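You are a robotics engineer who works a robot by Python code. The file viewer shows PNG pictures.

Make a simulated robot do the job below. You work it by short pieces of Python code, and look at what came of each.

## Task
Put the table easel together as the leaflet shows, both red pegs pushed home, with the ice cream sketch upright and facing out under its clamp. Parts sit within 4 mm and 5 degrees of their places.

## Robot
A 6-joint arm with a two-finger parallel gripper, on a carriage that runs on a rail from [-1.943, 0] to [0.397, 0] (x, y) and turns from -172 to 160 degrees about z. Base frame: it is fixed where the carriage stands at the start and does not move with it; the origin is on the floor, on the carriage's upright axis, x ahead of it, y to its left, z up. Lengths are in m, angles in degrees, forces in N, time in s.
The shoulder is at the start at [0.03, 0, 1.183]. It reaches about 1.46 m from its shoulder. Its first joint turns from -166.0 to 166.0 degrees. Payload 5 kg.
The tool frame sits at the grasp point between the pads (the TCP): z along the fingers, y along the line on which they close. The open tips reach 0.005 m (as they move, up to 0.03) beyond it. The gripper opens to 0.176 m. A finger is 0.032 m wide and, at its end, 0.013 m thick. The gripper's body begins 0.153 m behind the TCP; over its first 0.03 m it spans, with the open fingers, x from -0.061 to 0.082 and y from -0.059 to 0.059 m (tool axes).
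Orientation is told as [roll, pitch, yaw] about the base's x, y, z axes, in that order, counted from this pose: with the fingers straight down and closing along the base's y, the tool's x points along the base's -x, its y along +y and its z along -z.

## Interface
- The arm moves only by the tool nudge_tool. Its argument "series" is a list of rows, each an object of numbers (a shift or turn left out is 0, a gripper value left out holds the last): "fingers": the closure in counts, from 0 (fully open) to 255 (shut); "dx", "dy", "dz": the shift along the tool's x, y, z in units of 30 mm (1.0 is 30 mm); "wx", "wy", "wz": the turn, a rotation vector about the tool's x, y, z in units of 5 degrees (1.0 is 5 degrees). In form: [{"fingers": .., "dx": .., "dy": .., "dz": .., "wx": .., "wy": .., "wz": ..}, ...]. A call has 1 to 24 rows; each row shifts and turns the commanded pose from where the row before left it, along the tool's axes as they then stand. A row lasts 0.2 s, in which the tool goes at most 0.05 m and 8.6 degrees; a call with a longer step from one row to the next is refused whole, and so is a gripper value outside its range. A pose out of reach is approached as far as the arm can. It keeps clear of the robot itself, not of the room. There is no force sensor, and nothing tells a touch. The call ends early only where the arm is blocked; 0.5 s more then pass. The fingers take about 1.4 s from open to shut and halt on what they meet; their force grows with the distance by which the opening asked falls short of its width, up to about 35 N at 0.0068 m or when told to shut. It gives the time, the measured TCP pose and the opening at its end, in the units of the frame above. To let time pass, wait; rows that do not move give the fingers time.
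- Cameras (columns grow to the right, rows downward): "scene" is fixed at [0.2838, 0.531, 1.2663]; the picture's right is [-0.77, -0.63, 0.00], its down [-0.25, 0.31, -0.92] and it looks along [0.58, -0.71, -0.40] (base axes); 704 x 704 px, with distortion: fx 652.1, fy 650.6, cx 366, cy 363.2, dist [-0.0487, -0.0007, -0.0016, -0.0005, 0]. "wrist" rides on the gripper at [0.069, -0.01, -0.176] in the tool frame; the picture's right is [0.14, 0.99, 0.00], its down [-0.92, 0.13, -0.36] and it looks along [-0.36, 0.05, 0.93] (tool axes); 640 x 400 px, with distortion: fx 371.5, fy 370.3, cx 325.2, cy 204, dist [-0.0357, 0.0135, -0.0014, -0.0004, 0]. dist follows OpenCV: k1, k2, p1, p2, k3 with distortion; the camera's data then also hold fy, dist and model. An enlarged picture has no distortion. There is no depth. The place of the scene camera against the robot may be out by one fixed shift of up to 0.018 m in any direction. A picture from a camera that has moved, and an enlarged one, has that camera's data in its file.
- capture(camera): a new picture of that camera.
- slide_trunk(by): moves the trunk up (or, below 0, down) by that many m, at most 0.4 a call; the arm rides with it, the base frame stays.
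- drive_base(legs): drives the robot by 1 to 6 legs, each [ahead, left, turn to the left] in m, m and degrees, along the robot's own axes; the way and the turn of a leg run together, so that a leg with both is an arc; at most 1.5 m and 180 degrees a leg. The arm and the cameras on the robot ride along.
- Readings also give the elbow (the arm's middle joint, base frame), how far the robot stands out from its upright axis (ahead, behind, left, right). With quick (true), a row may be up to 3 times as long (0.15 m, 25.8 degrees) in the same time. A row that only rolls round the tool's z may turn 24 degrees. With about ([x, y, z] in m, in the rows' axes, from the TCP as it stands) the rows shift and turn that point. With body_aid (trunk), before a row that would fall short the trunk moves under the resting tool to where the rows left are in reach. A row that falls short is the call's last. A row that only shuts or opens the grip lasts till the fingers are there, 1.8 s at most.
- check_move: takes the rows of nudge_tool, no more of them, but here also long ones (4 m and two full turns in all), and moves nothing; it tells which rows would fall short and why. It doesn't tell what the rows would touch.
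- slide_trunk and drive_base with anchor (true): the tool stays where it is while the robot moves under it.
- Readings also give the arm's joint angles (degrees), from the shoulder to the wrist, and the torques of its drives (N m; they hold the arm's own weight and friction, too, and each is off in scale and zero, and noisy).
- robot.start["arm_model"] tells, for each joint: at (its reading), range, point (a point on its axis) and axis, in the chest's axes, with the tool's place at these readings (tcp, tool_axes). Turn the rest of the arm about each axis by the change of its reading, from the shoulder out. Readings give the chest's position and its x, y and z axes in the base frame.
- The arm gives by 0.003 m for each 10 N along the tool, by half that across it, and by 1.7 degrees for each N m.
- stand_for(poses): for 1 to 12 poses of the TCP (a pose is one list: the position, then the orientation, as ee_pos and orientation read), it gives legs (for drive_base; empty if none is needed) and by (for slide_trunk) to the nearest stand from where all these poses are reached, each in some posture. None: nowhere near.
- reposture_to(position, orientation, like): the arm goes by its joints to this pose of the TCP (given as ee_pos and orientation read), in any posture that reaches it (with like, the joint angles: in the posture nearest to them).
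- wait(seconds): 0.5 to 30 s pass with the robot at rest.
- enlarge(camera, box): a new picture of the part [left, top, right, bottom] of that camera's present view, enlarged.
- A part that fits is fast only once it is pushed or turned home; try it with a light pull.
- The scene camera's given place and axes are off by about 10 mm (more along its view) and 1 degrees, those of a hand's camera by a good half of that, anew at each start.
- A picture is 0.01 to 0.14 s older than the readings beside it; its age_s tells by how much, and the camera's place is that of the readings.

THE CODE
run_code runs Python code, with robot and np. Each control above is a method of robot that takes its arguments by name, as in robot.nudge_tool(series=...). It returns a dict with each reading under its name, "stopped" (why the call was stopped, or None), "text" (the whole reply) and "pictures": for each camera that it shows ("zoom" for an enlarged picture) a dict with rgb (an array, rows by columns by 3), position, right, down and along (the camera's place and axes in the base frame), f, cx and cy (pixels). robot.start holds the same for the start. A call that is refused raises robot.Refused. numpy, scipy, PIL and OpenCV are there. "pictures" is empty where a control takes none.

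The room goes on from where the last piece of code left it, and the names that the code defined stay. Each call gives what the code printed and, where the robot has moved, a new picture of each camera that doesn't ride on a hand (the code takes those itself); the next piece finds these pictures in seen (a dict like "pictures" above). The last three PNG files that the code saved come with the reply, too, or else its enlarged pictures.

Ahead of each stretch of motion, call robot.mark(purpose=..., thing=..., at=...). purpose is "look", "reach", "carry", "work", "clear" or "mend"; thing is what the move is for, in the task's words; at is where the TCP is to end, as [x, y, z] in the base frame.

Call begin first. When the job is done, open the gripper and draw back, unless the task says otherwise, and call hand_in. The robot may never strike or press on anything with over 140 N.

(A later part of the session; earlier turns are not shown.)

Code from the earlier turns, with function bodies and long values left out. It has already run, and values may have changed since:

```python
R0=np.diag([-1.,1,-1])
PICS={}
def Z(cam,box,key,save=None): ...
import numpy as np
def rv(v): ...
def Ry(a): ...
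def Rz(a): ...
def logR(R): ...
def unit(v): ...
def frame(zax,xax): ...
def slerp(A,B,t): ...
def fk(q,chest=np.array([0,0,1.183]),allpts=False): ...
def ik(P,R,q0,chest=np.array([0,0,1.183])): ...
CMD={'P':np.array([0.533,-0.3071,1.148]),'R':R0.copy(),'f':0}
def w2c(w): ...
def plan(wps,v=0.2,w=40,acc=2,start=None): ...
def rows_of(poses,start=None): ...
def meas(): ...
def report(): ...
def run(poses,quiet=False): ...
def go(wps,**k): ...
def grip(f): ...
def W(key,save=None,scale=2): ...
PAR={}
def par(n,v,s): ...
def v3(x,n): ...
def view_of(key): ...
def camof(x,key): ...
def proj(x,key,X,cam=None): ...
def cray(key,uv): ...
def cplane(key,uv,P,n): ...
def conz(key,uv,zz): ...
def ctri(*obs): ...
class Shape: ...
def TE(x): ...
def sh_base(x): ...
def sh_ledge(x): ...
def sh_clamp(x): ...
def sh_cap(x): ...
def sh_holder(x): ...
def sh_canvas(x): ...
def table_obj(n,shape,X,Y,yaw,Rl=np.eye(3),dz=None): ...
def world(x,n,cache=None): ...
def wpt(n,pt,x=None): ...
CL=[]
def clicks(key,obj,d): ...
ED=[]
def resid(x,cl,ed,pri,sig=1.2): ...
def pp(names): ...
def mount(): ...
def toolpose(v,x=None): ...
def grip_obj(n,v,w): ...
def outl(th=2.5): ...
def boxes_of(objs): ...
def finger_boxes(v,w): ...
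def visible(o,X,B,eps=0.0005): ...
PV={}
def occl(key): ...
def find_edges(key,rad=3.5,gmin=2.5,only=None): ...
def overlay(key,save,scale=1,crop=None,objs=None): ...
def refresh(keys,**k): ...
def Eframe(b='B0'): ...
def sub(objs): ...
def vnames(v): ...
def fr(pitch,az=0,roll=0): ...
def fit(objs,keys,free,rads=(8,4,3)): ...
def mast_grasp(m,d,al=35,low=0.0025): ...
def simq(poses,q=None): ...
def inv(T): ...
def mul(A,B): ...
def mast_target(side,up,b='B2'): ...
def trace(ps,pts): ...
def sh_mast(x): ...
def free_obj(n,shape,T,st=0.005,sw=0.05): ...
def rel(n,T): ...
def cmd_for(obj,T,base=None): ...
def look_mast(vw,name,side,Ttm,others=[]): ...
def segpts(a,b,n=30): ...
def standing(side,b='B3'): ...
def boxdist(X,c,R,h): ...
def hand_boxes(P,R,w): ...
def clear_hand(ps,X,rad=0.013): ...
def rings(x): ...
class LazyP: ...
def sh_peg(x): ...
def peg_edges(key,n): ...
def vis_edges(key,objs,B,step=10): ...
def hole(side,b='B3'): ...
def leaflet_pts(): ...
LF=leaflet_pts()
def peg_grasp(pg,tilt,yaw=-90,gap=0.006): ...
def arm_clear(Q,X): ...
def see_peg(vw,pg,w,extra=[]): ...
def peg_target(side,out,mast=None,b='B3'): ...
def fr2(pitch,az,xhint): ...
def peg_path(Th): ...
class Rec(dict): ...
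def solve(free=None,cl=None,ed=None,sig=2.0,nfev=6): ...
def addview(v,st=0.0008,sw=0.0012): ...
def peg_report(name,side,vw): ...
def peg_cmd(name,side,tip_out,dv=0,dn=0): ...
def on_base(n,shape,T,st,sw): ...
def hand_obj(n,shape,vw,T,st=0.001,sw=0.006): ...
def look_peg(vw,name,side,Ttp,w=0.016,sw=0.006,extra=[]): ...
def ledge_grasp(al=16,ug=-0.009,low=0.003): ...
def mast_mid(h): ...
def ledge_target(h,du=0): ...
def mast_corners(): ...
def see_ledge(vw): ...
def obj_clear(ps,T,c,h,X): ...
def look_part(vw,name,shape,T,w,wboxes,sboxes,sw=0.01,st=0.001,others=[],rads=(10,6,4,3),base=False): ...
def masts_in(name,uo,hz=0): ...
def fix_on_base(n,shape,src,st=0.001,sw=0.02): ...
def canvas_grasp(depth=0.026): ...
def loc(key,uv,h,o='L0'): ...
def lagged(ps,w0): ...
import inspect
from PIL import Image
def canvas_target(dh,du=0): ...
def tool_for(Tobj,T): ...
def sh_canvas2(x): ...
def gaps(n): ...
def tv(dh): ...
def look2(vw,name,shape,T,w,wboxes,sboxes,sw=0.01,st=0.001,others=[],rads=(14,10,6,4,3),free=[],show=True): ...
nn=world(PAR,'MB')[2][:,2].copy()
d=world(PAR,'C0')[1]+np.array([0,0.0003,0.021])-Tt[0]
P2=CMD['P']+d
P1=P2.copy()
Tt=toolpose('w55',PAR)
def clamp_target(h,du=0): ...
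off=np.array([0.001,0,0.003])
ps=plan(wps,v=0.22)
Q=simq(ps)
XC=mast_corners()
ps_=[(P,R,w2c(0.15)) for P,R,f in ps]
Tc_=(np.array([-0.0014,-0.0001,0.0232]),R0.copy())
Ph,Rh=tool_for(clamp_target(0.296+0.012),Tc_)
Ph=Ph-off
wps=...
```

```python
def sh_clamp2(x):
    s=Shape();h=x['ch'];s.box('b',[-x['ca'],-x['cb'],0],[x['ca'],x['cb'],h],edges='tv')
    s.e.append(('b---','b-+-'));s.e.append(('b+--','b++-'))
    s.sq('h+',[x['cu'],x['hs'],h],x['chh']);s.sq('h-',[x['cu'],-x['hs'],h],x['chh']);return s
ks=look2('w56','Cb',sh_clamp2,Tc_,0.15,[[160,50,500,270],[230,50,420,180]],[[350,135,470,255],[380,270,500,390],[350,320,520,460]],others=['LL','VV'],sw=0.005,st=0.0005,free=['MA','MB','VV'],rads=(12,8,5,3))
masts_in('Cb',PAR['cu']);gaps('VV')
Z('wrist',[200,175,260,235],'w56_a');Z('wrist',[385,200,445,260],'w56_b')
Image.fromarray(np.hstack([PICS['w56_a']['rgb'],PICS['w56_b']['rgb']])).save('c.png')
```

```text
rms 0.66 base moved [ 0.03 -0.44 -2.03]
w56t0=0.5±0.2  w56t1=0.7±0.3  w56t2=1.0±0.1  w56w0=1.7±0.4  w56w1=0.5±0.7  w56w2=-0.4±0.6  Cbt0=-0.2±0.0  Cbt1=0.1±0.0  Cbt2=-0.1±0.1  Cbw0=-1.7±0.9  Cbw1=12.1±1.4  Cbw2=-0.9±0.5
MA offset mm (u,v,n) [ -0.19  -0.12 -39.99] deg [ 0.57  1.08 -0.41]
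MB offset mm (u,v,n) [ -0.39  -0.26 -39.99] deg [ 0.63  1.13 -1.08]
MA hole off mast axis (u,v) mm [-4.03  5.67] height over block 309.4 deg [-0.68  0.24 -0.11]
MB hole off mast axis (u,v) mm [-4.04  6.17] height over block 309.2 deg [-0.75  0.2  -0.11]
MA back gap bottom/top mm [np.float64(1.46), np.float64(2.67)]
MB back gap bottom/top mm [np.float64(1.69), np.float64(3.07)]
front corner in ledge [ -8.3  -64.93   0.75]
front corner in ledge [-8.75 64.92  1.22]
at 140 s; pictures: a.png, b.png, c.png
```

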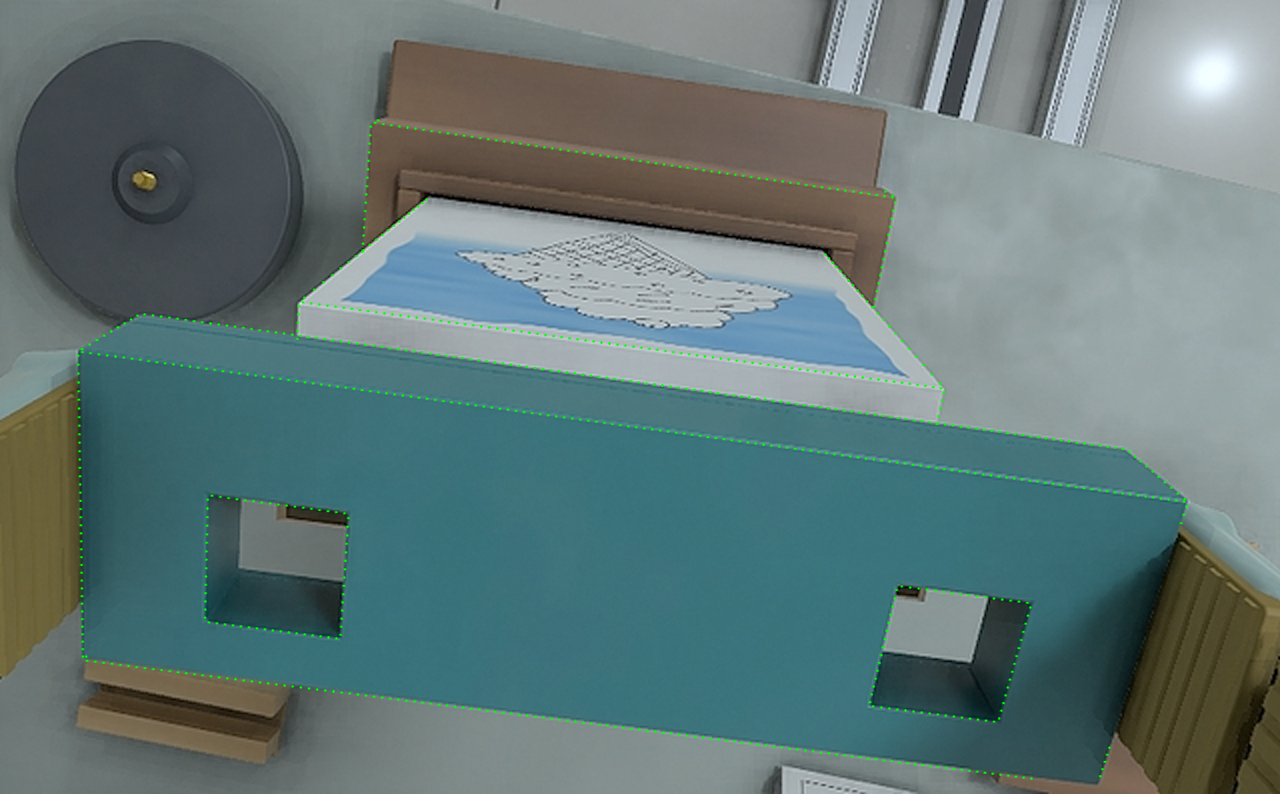

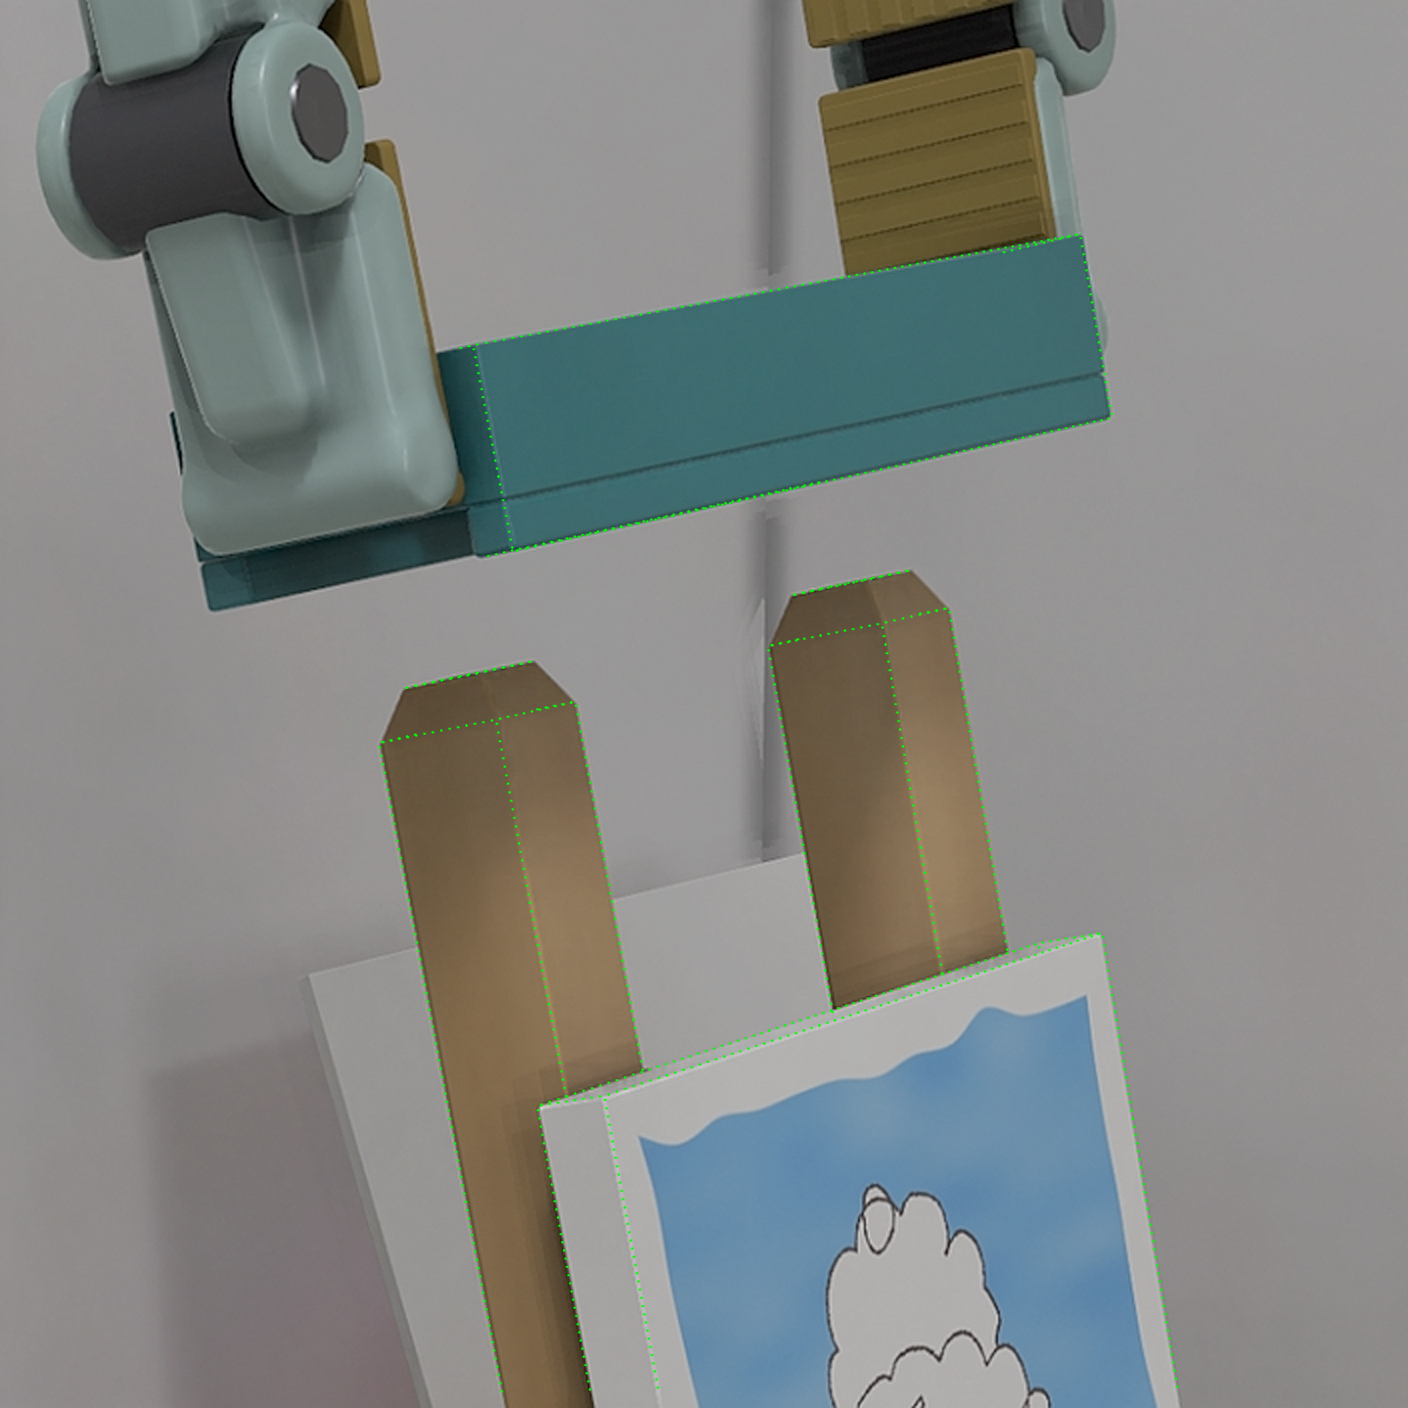

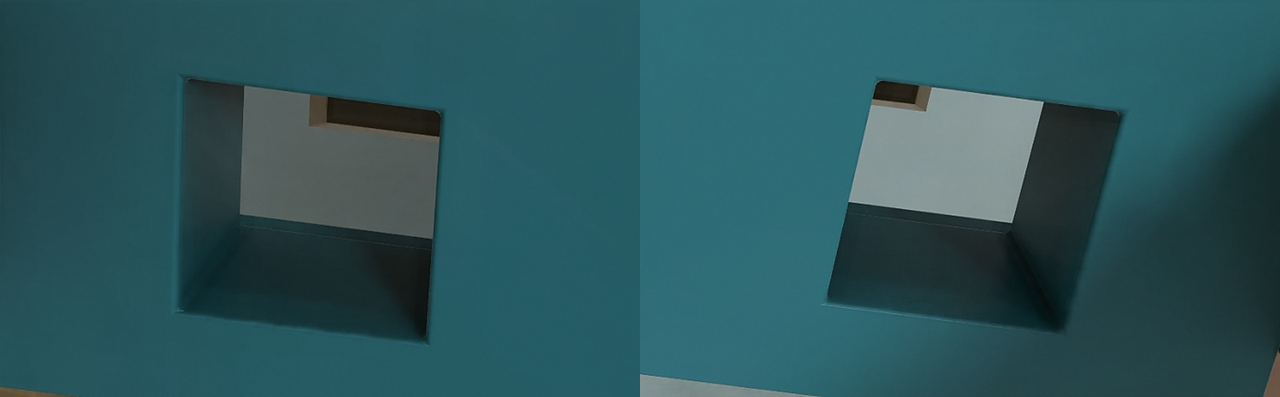

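```python
print(CL[-1]);print(list(world(PAR,'MA')[0].p.keys()))
for n,p in world(PAR,'MA')[0].p.items():
    if p[2]>0.3: print(n,np.round(p*1000,1))
im=np.hstack([PICS['w56_a']['rgb'][60:160,280:400],PICS['w56_b']['rgb'][50:150,210:330]])
Image.fromarray(np.clip(im*1.8,0,255).astype(np.uint8)).resize((1440,600),Image.BICUBIC).save('c.png')
```

```text
('w10_c', 'V0', 'b--+', array([122., 361.]))
['m---', 'm--+', 'm-+-', 'm-++', 'm+--', 'm+-+', 'm++-', 'm+++', 'e0--', 'e0-+', 'e0+-', 'e0++', 'e1--', 'e1-+', 'e1+-', 'e1++', 'o', 'oc0', 'oc1', 'oc2', 'oc3', 'oc4', 'oc5', 'oc6', 'oc7', 'oc8', 'oc9', 'oc10', 'oc11']
m--+ [ -9.  -9. 330.]
m-++ [ -9.   9. 330.]
m+-+ [  9.  -9. 330.]
m+++ [  9.   9. 330.]
e1-- [ -6.   -6.  335.9]
e1-+ [ -6.    6.  335.9]
e1+- [  6.   -6.  335.9]
e1++ [  6.    6.  335.9]
at 140 s; pictures: c.png
```

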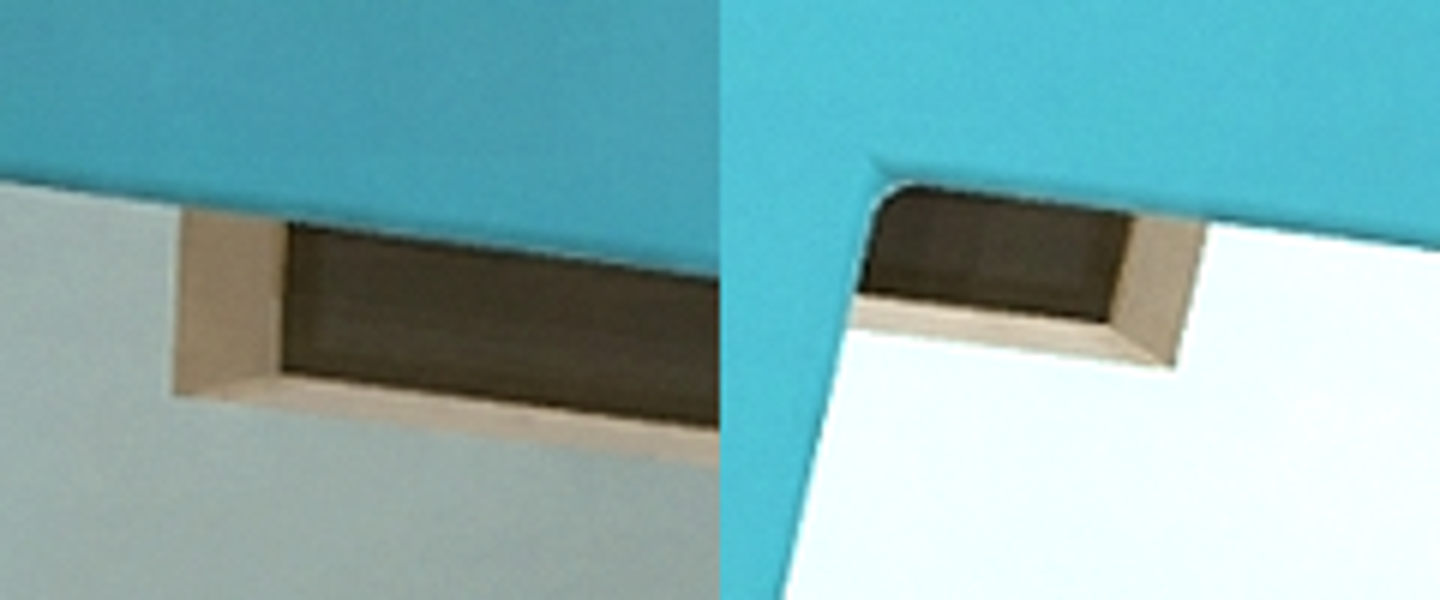

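```python
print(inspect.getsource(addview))
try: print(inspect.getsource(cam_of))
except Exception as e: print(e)
cl=[('w56_a','MA','e1+-',np.array([326.5,121.5])),('w56_a','MA','m+-+',np.array([308.5,125.2])),('w56_b','MB','e1++',np.array([274.2,103.3])),('w56_b','MB','m+++',np.array([285.3,110.7]))]
for k in ('w56_a','w56_b'): PV[k]=(['MA','MB'],[],('w56',0.15))
fr=vnames('w56')+vnames('Cb')+['B3x','B3y','B3a']+vnames('MA')+vnames('MB')+vnames('VV')
for rad in (4,3):
    e=solve(fr,cl=cl*6,ed=[e for e in ED if e[0] in ks]);refresh(ks,rad=rad)
e=solve(fr,cl=cl*6,ed=[e for e in ED if e[0] in ks]);print(e)
pp(vnames('w56')+vnames('Cb'))
rel('MA',mast_target(-1,0,'B3'));rel('MB',mast_target(1,0,'B3'))
masts_in('Cb',PAR['cu']);gaps('VV')
Pc,Rc_=world(PAR,'Cb')[1:]
for c in cl:
    X=wpt(c[1],c[2]);Y=cplane(c[0],c[3],X,Rc_[:,2]);print(c[1],c[2],np.round(1000*Rc_.T@(Y-X),2),np.round(1000*Rc_.T@(Y-Pc),2))
```

```text
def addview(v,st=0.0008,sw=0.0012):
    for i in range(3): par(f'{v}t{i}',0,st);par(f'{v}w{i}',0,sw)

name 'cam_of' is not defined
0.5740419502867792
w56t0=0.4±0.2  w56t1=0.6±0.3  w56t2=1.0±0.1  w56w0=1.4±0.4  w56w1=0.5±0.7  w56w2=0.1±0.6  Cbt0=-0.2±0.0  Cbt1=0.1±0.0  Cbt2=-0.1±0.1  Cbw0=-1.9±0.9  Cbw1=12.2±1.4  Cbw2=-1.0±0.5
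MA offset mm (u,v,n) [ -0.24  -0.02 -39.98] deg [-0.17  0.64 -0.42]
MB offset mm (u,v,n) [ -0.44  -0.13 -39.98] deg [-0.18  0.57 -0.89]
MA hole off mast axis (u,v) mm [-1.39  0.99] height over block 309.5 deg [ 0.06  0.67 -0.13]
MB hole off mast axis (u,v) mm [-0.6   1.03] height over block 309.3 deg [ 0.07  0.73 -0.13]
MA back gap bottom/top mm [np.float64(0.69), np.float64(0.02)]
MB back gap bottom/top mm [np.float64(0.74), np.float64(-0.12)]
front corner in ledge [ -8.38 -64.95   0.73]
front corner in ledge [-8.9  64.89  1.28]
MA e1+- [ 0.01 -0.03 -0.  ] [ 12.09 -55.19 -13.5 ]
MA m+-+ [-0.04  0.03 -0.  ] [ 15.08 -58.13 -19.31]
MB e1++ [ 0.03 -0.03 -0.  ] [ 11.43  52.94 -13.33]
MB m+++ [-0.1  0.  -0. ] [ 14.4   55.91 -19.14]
at 140 s; pictures: none, as the robot has not moved
```

```python
Tcb=mul(inv(toolpose('w56',PAR)),world(PAR,'Cb')[1:])
def ct(h,du=-0.0002):
    P,R=clamp_target(h,du);return (P,R@Ry(0.4) if False else R@rv(np.radians([0,0.4,0])))
P1,R1=cmd_for('Cb',ct(0.299));P2,R2=cmd_for('Cb',ct(0.280));P3,R3=cmd_for('Cb',ct(0.2405))
print(1000*(P1-CMD['P']),np.degrees(logR(CMD['R'].T@R1)))
ps=plan([dict(P=P1,R=R1,r=0.004,v=0.03),dict(P=P2,R=R2,r=0.004,v=0.03),dict(P=P3,R=R3,v=0.045)]);print(len(ps))
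run(ps)
ks=look2('w57','Cc',sh_clamp2,Tcb,0.15,[[160,50,500,270],[230,50,420,180]],[[355,170,475,290],[380,270,500,390],[350,320,520,460]],others=['LL','VV'],sw=0.004,st=0.0005,free=['VV'],rads=(10,6,4,3))
masts_in('Cc',PAR['cu']);gaps('VV')
```

```text
[ -1.5103  -1.1699 -10.3284] [ 0.063  -0.3035 -0.1317]
12
t 142.6 ee [ 0.8209 -0.2878  1.1208] ori [0.0, 12.6, 4.5] grip 0.15 stopped None
  meas-cmd mm [-0.1 -0.6  5. ] deg [ 0.15  0.34 -0.36] q [18.0, 43.4, 0.0, 76.6, -5.2, 71.6, -20.4] tau [3.11, -91.61, -0.07, -17.46, 0.32, -0.39, 0.51] chest [-0.001, 0.0001, 1.201]
rms 0.83 base moved [0.07 0.34 0.97]
w57t0=-0.5±0.1  w57t1=-0.6±0.1  w57t2=0.5±0.1  w57w0=0.8±0.3  w57w1=4.0±0.3  w57w2=1.0±0.5  Cct0=0.2±0.0  Cct1=0.0±0.0  Cct2=-0.1±0.1  Ccw0=-3.4±0.6  Ccw1=-5.2±1.4  Ccw2=-1.6±0.6
MA offset mm (u,v,n) [ -0.24  -0.02 -39.98] deg [-0.17  0.64 -0.42]
MB offset mm (u,v,n) [ -0.44  -0.13 -39.98] deg [-0.18  0.57 -0.89]
MA hole off mast axis (u,v) mm [-0.3   0.66] height over block 240.9 deg [ 0.1   0.41 -0.2 ]
MB hole off mast axis (u,v) mm [0.53 0.72] height over block 240.8 deg [ 0.11  0.47 -0.2 ]
MA back gap bottom/top mm [np.float64(0.74), np.float64(0.15)]
MB back gap bottom/top mm [np.float64(0.61), np.float64(-0.18)]
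front corner in ledge [ -8.46 -65.08   1.69]
front corner in ledge [-8.74 64.76  2.51]
at 143 s; pictures: scene, c.png, a.png, b.png
```

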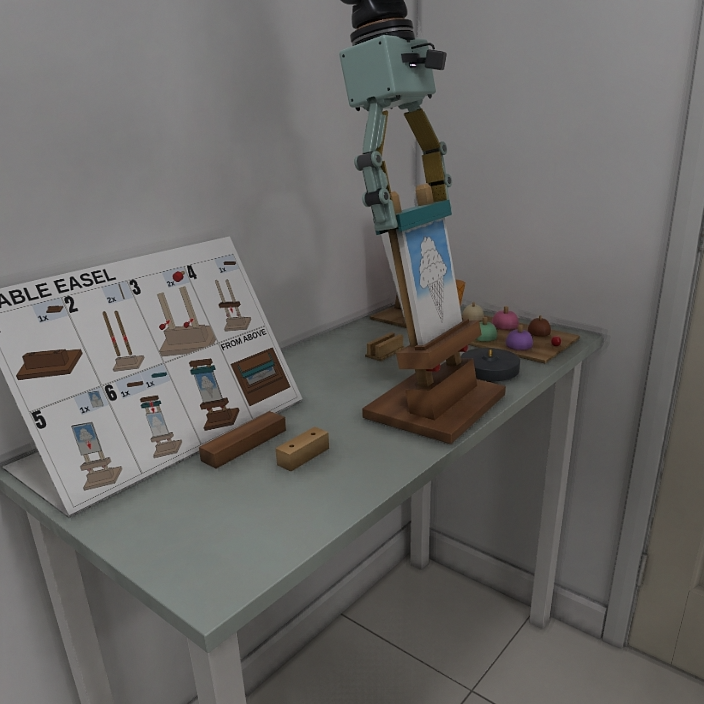

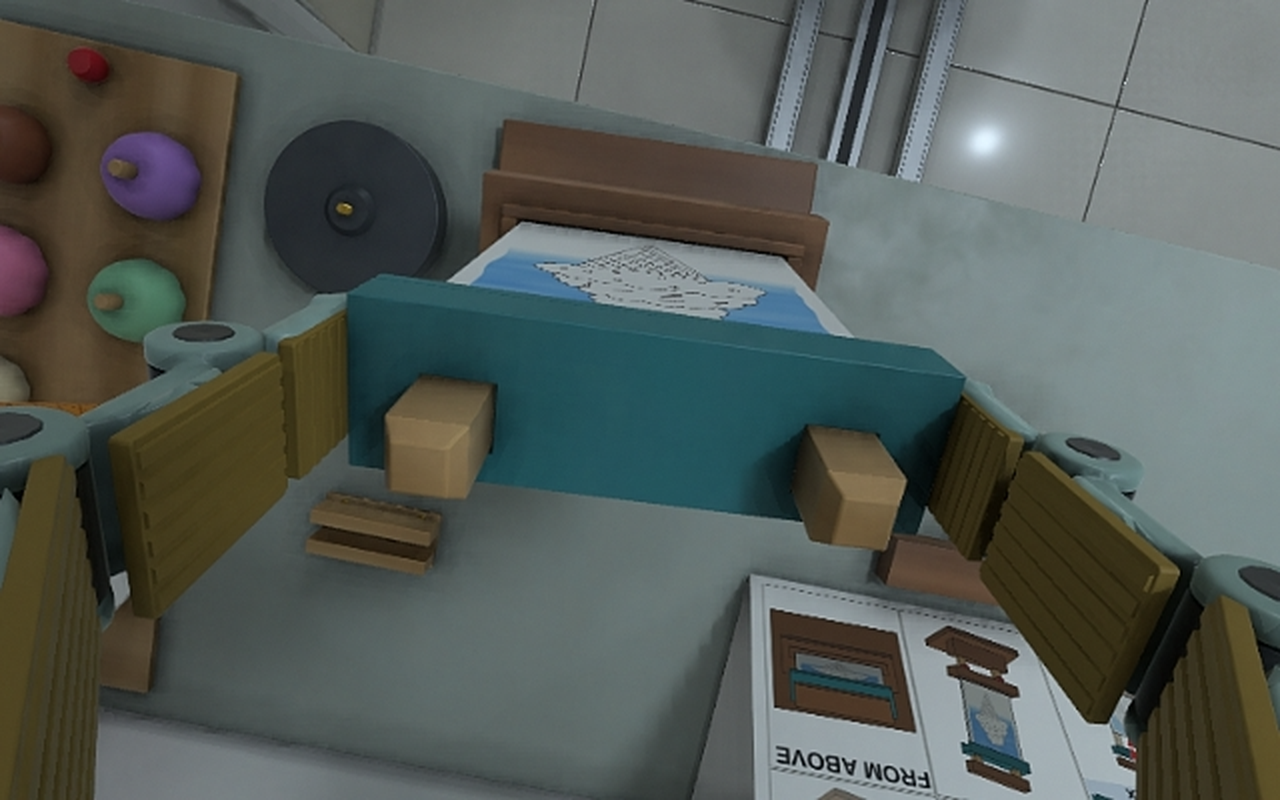

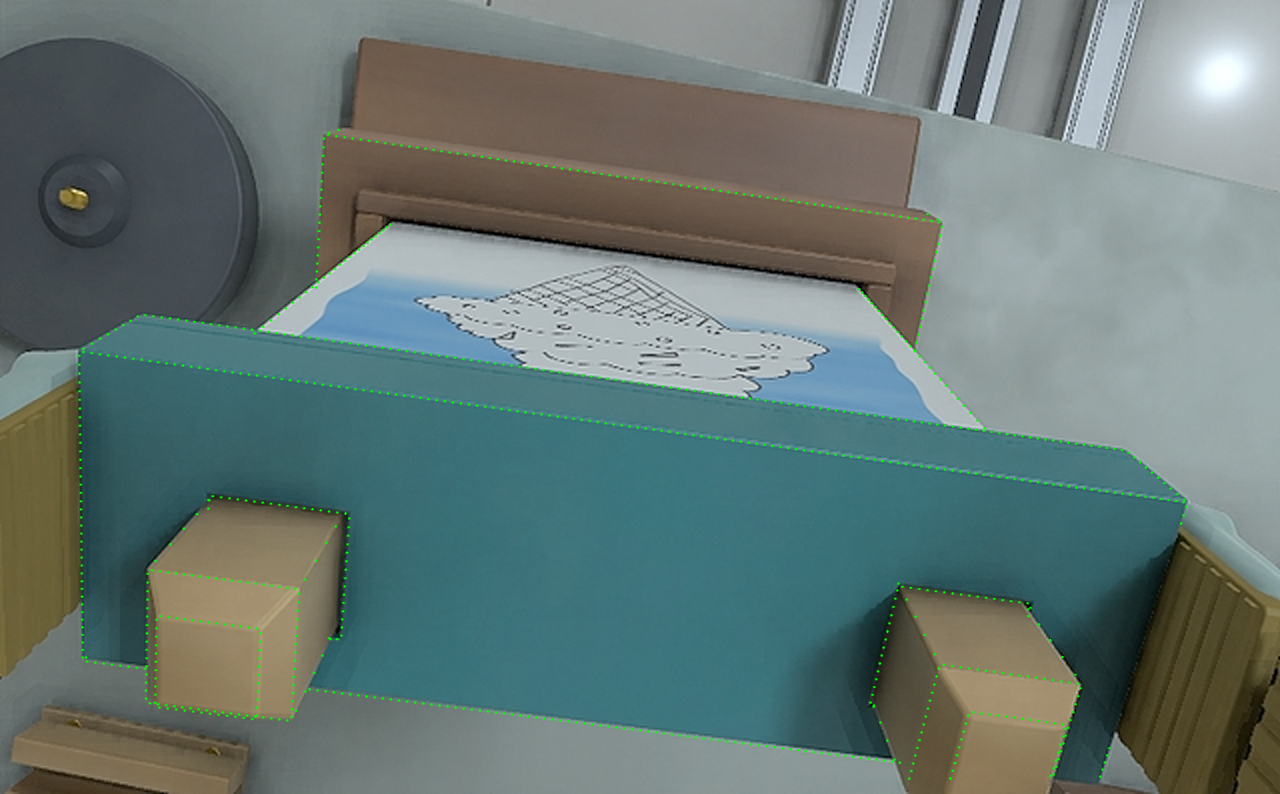

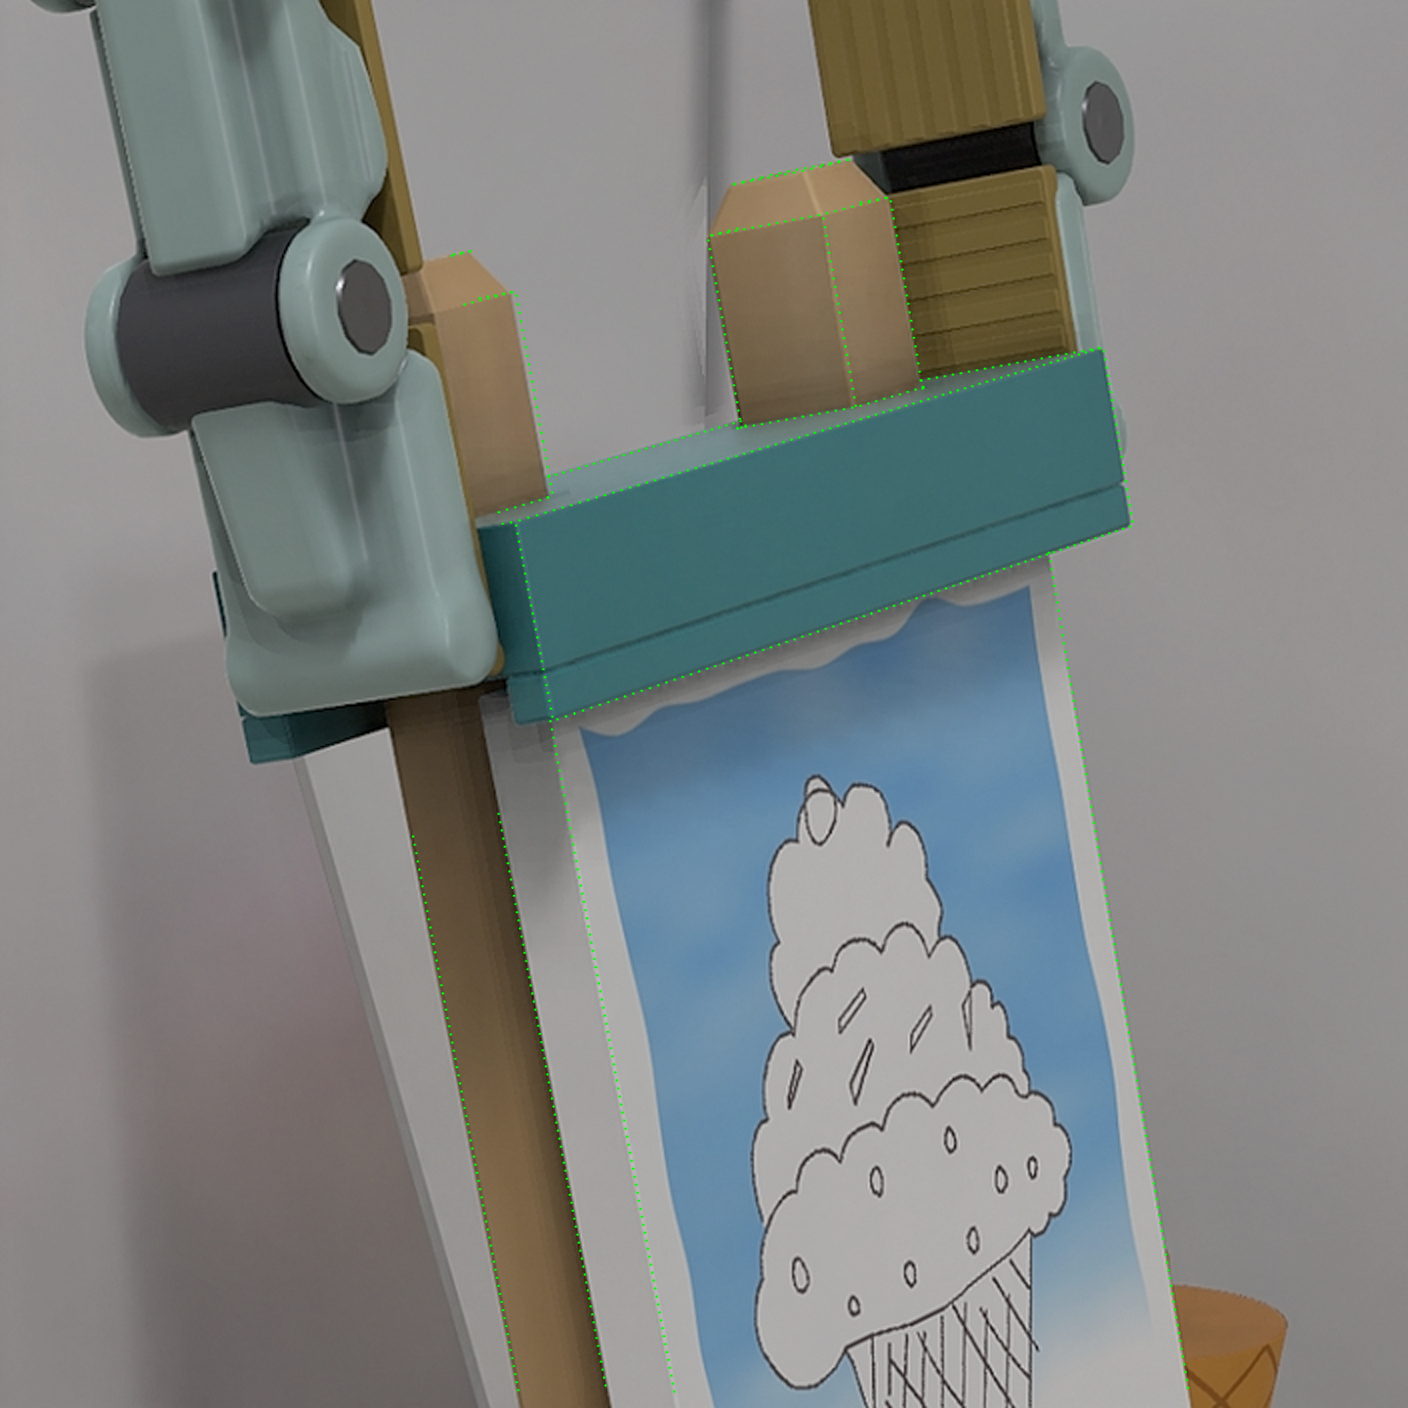

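```python
nm=mast_mid(0.24)[1][:,2];vv=Eframe('B3')[1][:,1]
P0_=CMD['P'].copy();Pe=P0_-nm*0.0042-vv*0.0004
run([(P0_*0.5+Pe*0.5,CMD['R'],255),(Pe,CMD['R'],255)])
Tcc=mul(inv(toolpose('w57',PAR)),world(PAR,'Cc')[1:])
ks=look2('w58','Cd',sh_clamp2,Tcc,0.15,[[160,50,500,290],[230,50,420,180]],[[355,170,475,290],[380,270,500,390],[350,320,520,460]],others=['LL','VV'],sw=0.004,st=0.0005,free=['MA','MB'],rads=(10,6,4,3),show=False)
masts_in('Cd',PAR['cu'])
Z('scene',[370,200,430,260],'s58_z','a.png');Z('scene',[380,270,500,390],'s58_y','b.png');
```

```text
t 143.4 ee [ 0.8221 -0.2896  1.1168] ori [0.0, 12.6, 4.5] grip 0.15 stopped None
  meas-cmd mm [ 1.9 -2.   5.1] deg [ 0.15  0.34 -0.36] q [18.1, 43.6, 0.0, 76.8, -5.2, 71.4, -20.5] tau [4.65, -89.33, 1.26, -16.49, 0.61, -0.54, 0.63] chest [-0.001, 0.0001, 1.201]
rms 0.75 base moved [-0.06 -0.26 -0.16]
w58t0=1.0±0.2  w58t1=0.8±0.2  w58t2=1.2±0.1  w58w0=-1.0±0.4  w58w1=2.1±0.7  w58w2=1.4±0.5  Cdt0=-0.1±0.0  Cdt1=-0.1±0.0  Cdt2=0.3±0.1  Cdw0=3.7±0.8  Cdw1=-1.5±1.4  Cdw2=1.7±0.6
MA offset mm (u,v,n) [ -0.28  -0.11 -40.03] deg [-0.2   0.64 -0.58]
MB offset mm (u,v,n) [ -0.49  -0.08 -40.02] deg [-0.15  0.64 -0.74]
MA hole off mast axis (u,v) mm [-0.44  0.44] height over block 237.9 deg [ 0.17  0.35 -0.2 ]
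MB hole off mast axis (u,v) mm [0.1  0.65] height over block 237.9 deg [ 0.12  0.36 -0.2 ]
at 143 s; pictures: scene, a.png, b.png
```

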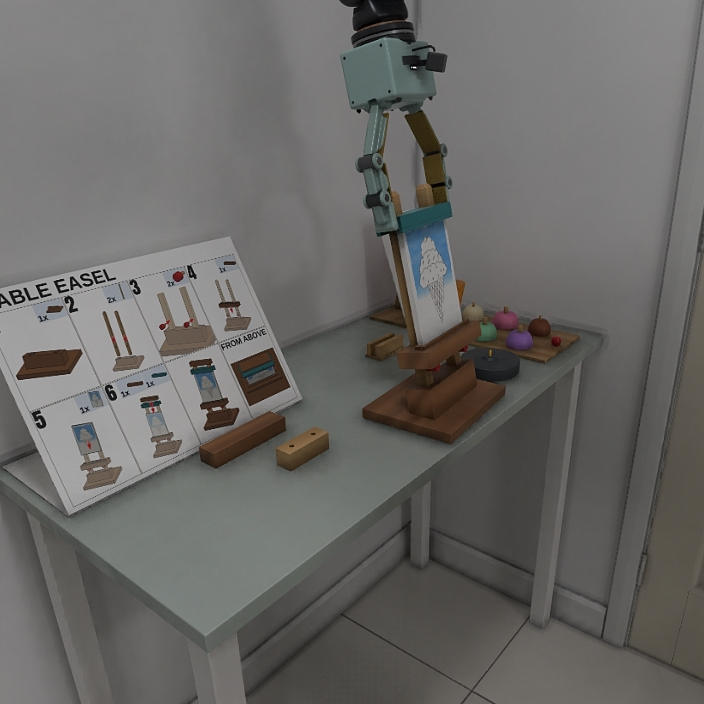

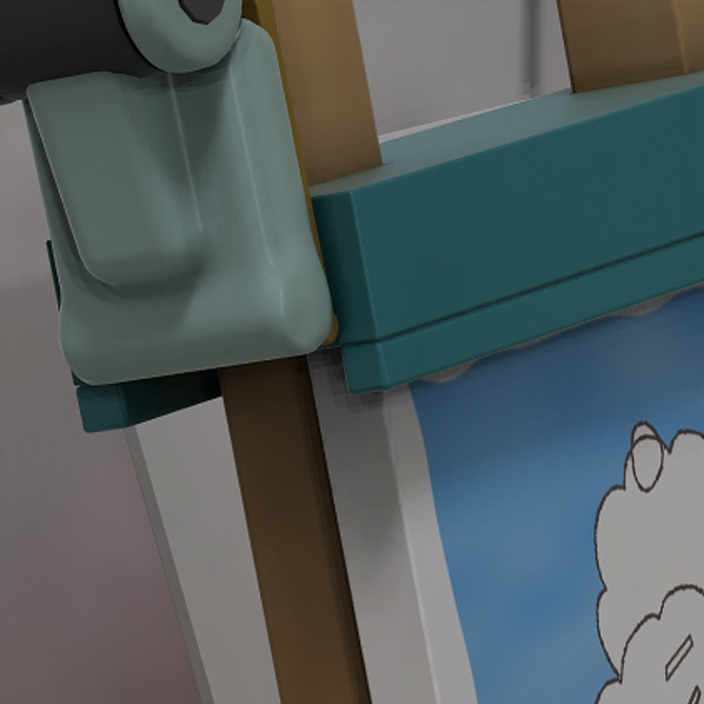

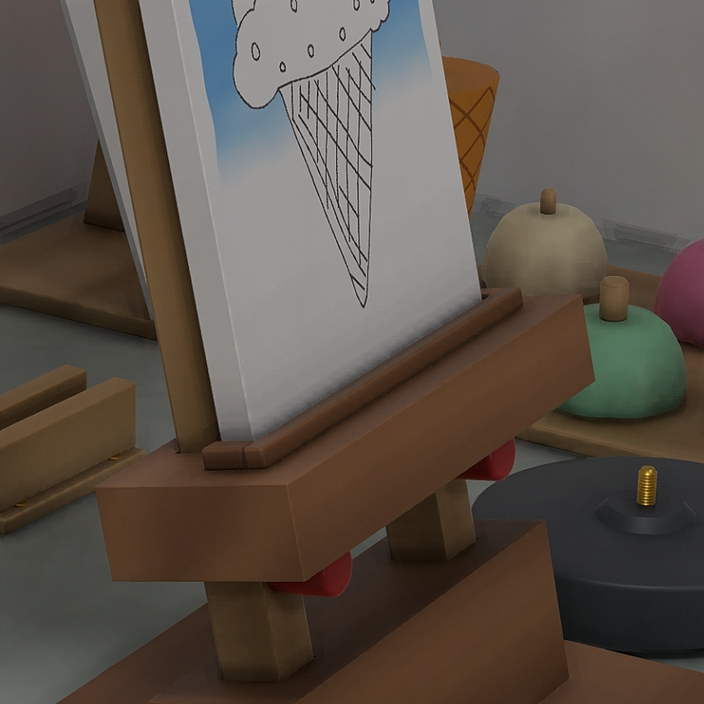

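```python
fix_on_base('CC',sh_clamp2,'Cd',st=0.001,sw=0.01)
Pk0,Rk0=world(PAR,'K0')[1:];Rg=Rk0@R0
Phov=np.array([Pk0[0]-0.001,Pk0[1]-0.001,0.866]);Pgr=np.array([Phov[0],Phov[1],0.822])
f_rel=w2c(0.170)
um=mast_mid(0.24)[1][:,0]
wps=[dict(P=CMD['P']+um*0.075+nm*0.03,r=0.03,v=0.14),dict(P=[0.925,-0.14,1.06],R=slerp(CMD['R'],Rg,0.55),r=0.08),dict(P=[Phov[0]-0.003,Phov[1]-0.008,0.94],R=Rg,f=w2c(0.156),r=0.06),dict(P=Phov,R=Rg,v=0.15)]
ps=plan(wps,v=0.22,start=(CMD['P'],CMD['R'],f_rel));Q=simq(ps);XC=mast_corners()
sC=world(PAR,'CC')[0]
CX=np.concatenate([segpts(wpt('CC',a),wpt('CC',b),30) for a,b in sC.e if a[0]=='b'])
CV=np.concatenate([segpts(wpt('VV',a),wpt('VV',b),40) for a,b in world(PAR,'VV')[0].e])
for X in (XC,CX,CV,LF): print(np.round(clear_hand(ps,X,0),3))
clear_hand([(Pgr,Rg,w2c(0.156))],LF,0);print(world(PAR,'H0')[1])
print(np.round([p[0] for p in ps],3))
robot.mark(purpose='clear',thing='clamp',at=[float(v) for v in CMD['P']])
grip(f_rel)
W('w59','a.png');Z('scene',[355,170,475,290],'s59_0','b.png');
```

```text
15 rows; end q [ 1. 56.  0. 83.  0. 41. -2.] min [  1.  44.   0.  64.  -5.  41. -21.] max [18. 56.  0. 83.  0. 78. -2.] max step [2. 2. 0. 5. 1. 5. 2.]
hand clearance 0.027 at row 0
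[0.027 0.027 0.033 0.049 0.057 0.067 0.076 0.081 0.088 0.106 0.126 0.142 0.152 0.157 0.16 ]
hand clearance 0.008 at row 0
[0.008 0.008 0.014 0.039 0.052 0.061 0.069 0.075 0.08  0.09  0.108 0.128 0.14  0.142 0.143]
hand clearance 0.021 at row 0
[0.021 0.026 0.047 0.07  0.08  0.091 0.098 0.105 0.11  0.12  0.137 0.153 0.163 0.167 0.168]
hand clearance 0.041 at row 14
[0.263 0.25  0.229 0.203 0.186 0.171 0.155 0.138 0.118 0.102 0.087 0.071 0.056 0.046 0.041]
hand clearance 0.02 at row 0
[ 0.8418 -0.043   0.7987]
[[ 0.829 -0.287  1.113]
 [ 0.846 -0.286  1.116]
 [ 0.872 -0.283  1.12 ]
 [ 0.899 -0.268  1.118]
 [ 0.908 -0.232  1.102]
 [ 0.915 -0.195  1.085]
 [ 0.921 -0.159  1.064]
 [ 0.925 -0.125  1.04 ]
 [ 0.927 -0.094  1.013]
 [ 0.929 -0.065  0.983]
 [ 0.931 -0.039  0.953]
 [ 0.932 -0.023  0.923]
 [ 0.933 -0.017  0.894]
 [ 0.934 -0.015  0.875]
 [ 0.934 -0.014  0.866]]
t 144.2 ee [ 0.8223 -0.2877  1.1158] ori [0.0, 12.6, 4.5] grip 0.1702 stopped None
  meas-cmd mm [ 2.1 -0.1  4.1] deg [ 0.15  0.34 -0.36] q [18.1, 43.6, 0.0, 76.8, -5.2, 71.3, -20.4] tau [3.0, -92.77, 0.95, -16.51, 0.42, -0.56, 0.75] chest [-0.001, 0.0001, 1.201]
at 144 s; pictures: scene, a.png, b.png
```

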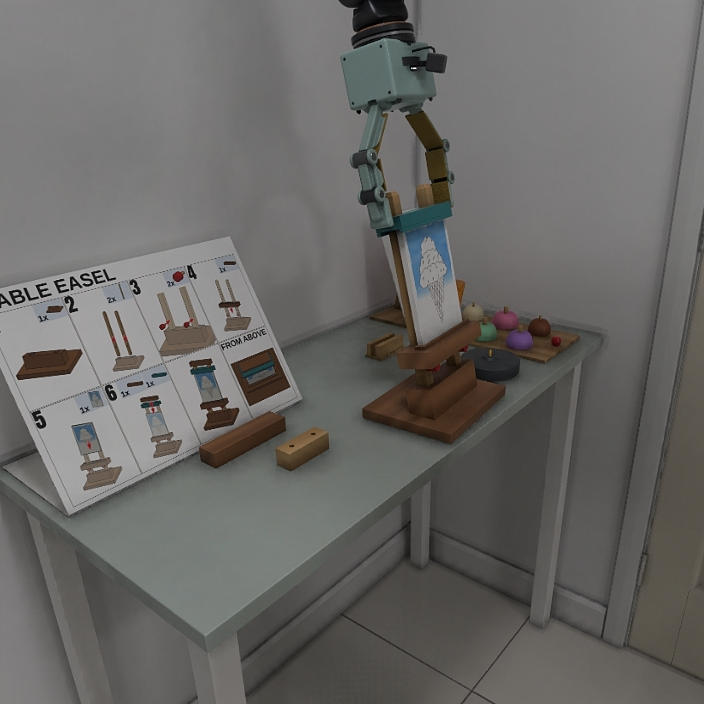

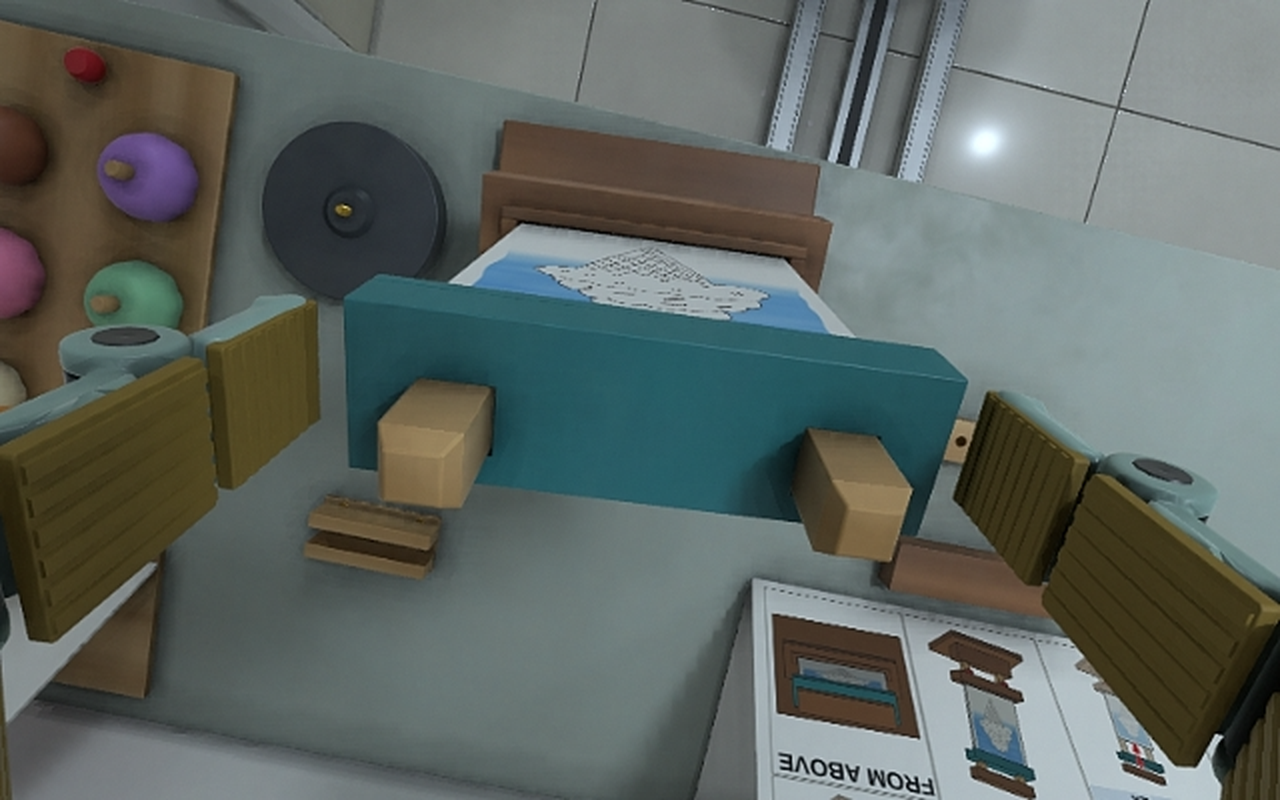

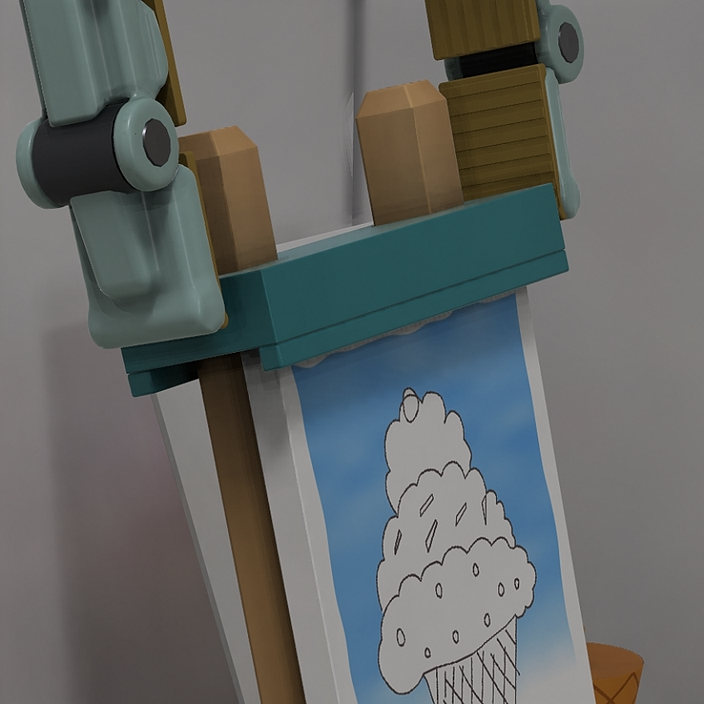

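```python
addview('w59');Z('wrist',[160,50,500,290],'w59_0');Z('scene',[380,270,500,390],'s59_1');Z('scene',[350,320,520,460],'s59_2')
ks=['w59_0','s59_0','s59_1','s59_2']
for k in ks: PV[k]=(['B3','MA','MB','LL','VV','CC'],[],('w59',0.17))
fit(['B3','MA','MB','LL','VV','CC'],ks,vnames('w59')+vnames('MA')+vnames('MB')+vnames('CC'),rads=(12,8,5,3))
rel('MA',mast_target(-1,0,'B3'));rel('MB',mast_target(1,0,'B3'));masts_in('CC',PAR['cu'])
ta=world(PAR,'MA')[1]+world(PAR,'MA')[2][:,2]*0.336;tb=world(PAR,'MB')[1]+world(PAR,'MB')[2][:,2]*0.336;print(ta,tb,np.linalg.norm(ta-tb))
overlay('w59_0','c.png',2)
robot.mark(purpose='reach',thing='cap',at=[float(v) for v in Pgr])
run(plan(wps,v=0.22))
W('w60','a.png');addview('w60');Z('scene',[170,380,320,500],'s60_0','b.png');
```

```text
rms 0.79
w59t0=-0.1±0.2  w59t1=1.0±0.3  w59t2=0.8±0.1  w59w0=-0.1±0.6  w59w1=0.9±0.8  w59w2=2.2±0.6  MAt0=-0.2±0.2  MAt1=-0.2±0.3  MAt2=-0.0±0.0  MAw0=-3.5±1.1  MAw1=11.0±0.7  MAw2=-7.6±3.5  MBt0=-0.5±0.2  MBt1=-0.0±0.3  MBt2=-0.0±0.0  MBw0=-2.3±1.1  MBw1=11.8±0.7  MBw2=-9.9±3.4  CCt0=-0.3±0.1  CCt1=-0.0±0.1  CCt2=-0.1±0.0  CCw0=-0.7±0.5  CCw1=37.0±1.7  CCw2=2.7±0.6
MA offset mm (u,v,n) [ -0.21  -0.2  -40.03] deg [-0.2   0.63 -0.44]
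MB offset mm (u,v,n) [ -0.5   -0.04 -40.02] deg [-0.13  0.68 -0.56]
MA hole off mast axis (u,v) mm [-0.69  0.5 ] height over block 237.7 deg [ 0.14  2.48 -0.04]
MB hole off mast axis (u,v) mm [-0.55  0.68] height over block 237.6 deg [ 0.07  2.43 -0.04]
[ 0.8386 -0.3332  1.1505] [ 0.8309 -0.2376  1.1505] 0.09594800331792097
t 147.7 ee [ 0.9367 -0.0163  0.8714] ori [0.1, 0.3, 0.5] grip 0.1559 stopped None
  meas-cmd mm [ 2.4 -1.9  5.4] deg [ 0.1   0.3  -0.16] q [1.0, 56.0, 0.0, 82.6, 0.2, 41.7, -1.8] tau [2.34, -99.78, -0.74, -12.54, 0.46, -0.71, 0.65] chest [-0.001, 0.0001, 1.201]
at 148 s; pictures: scene, c.png, a.png, b.png
```

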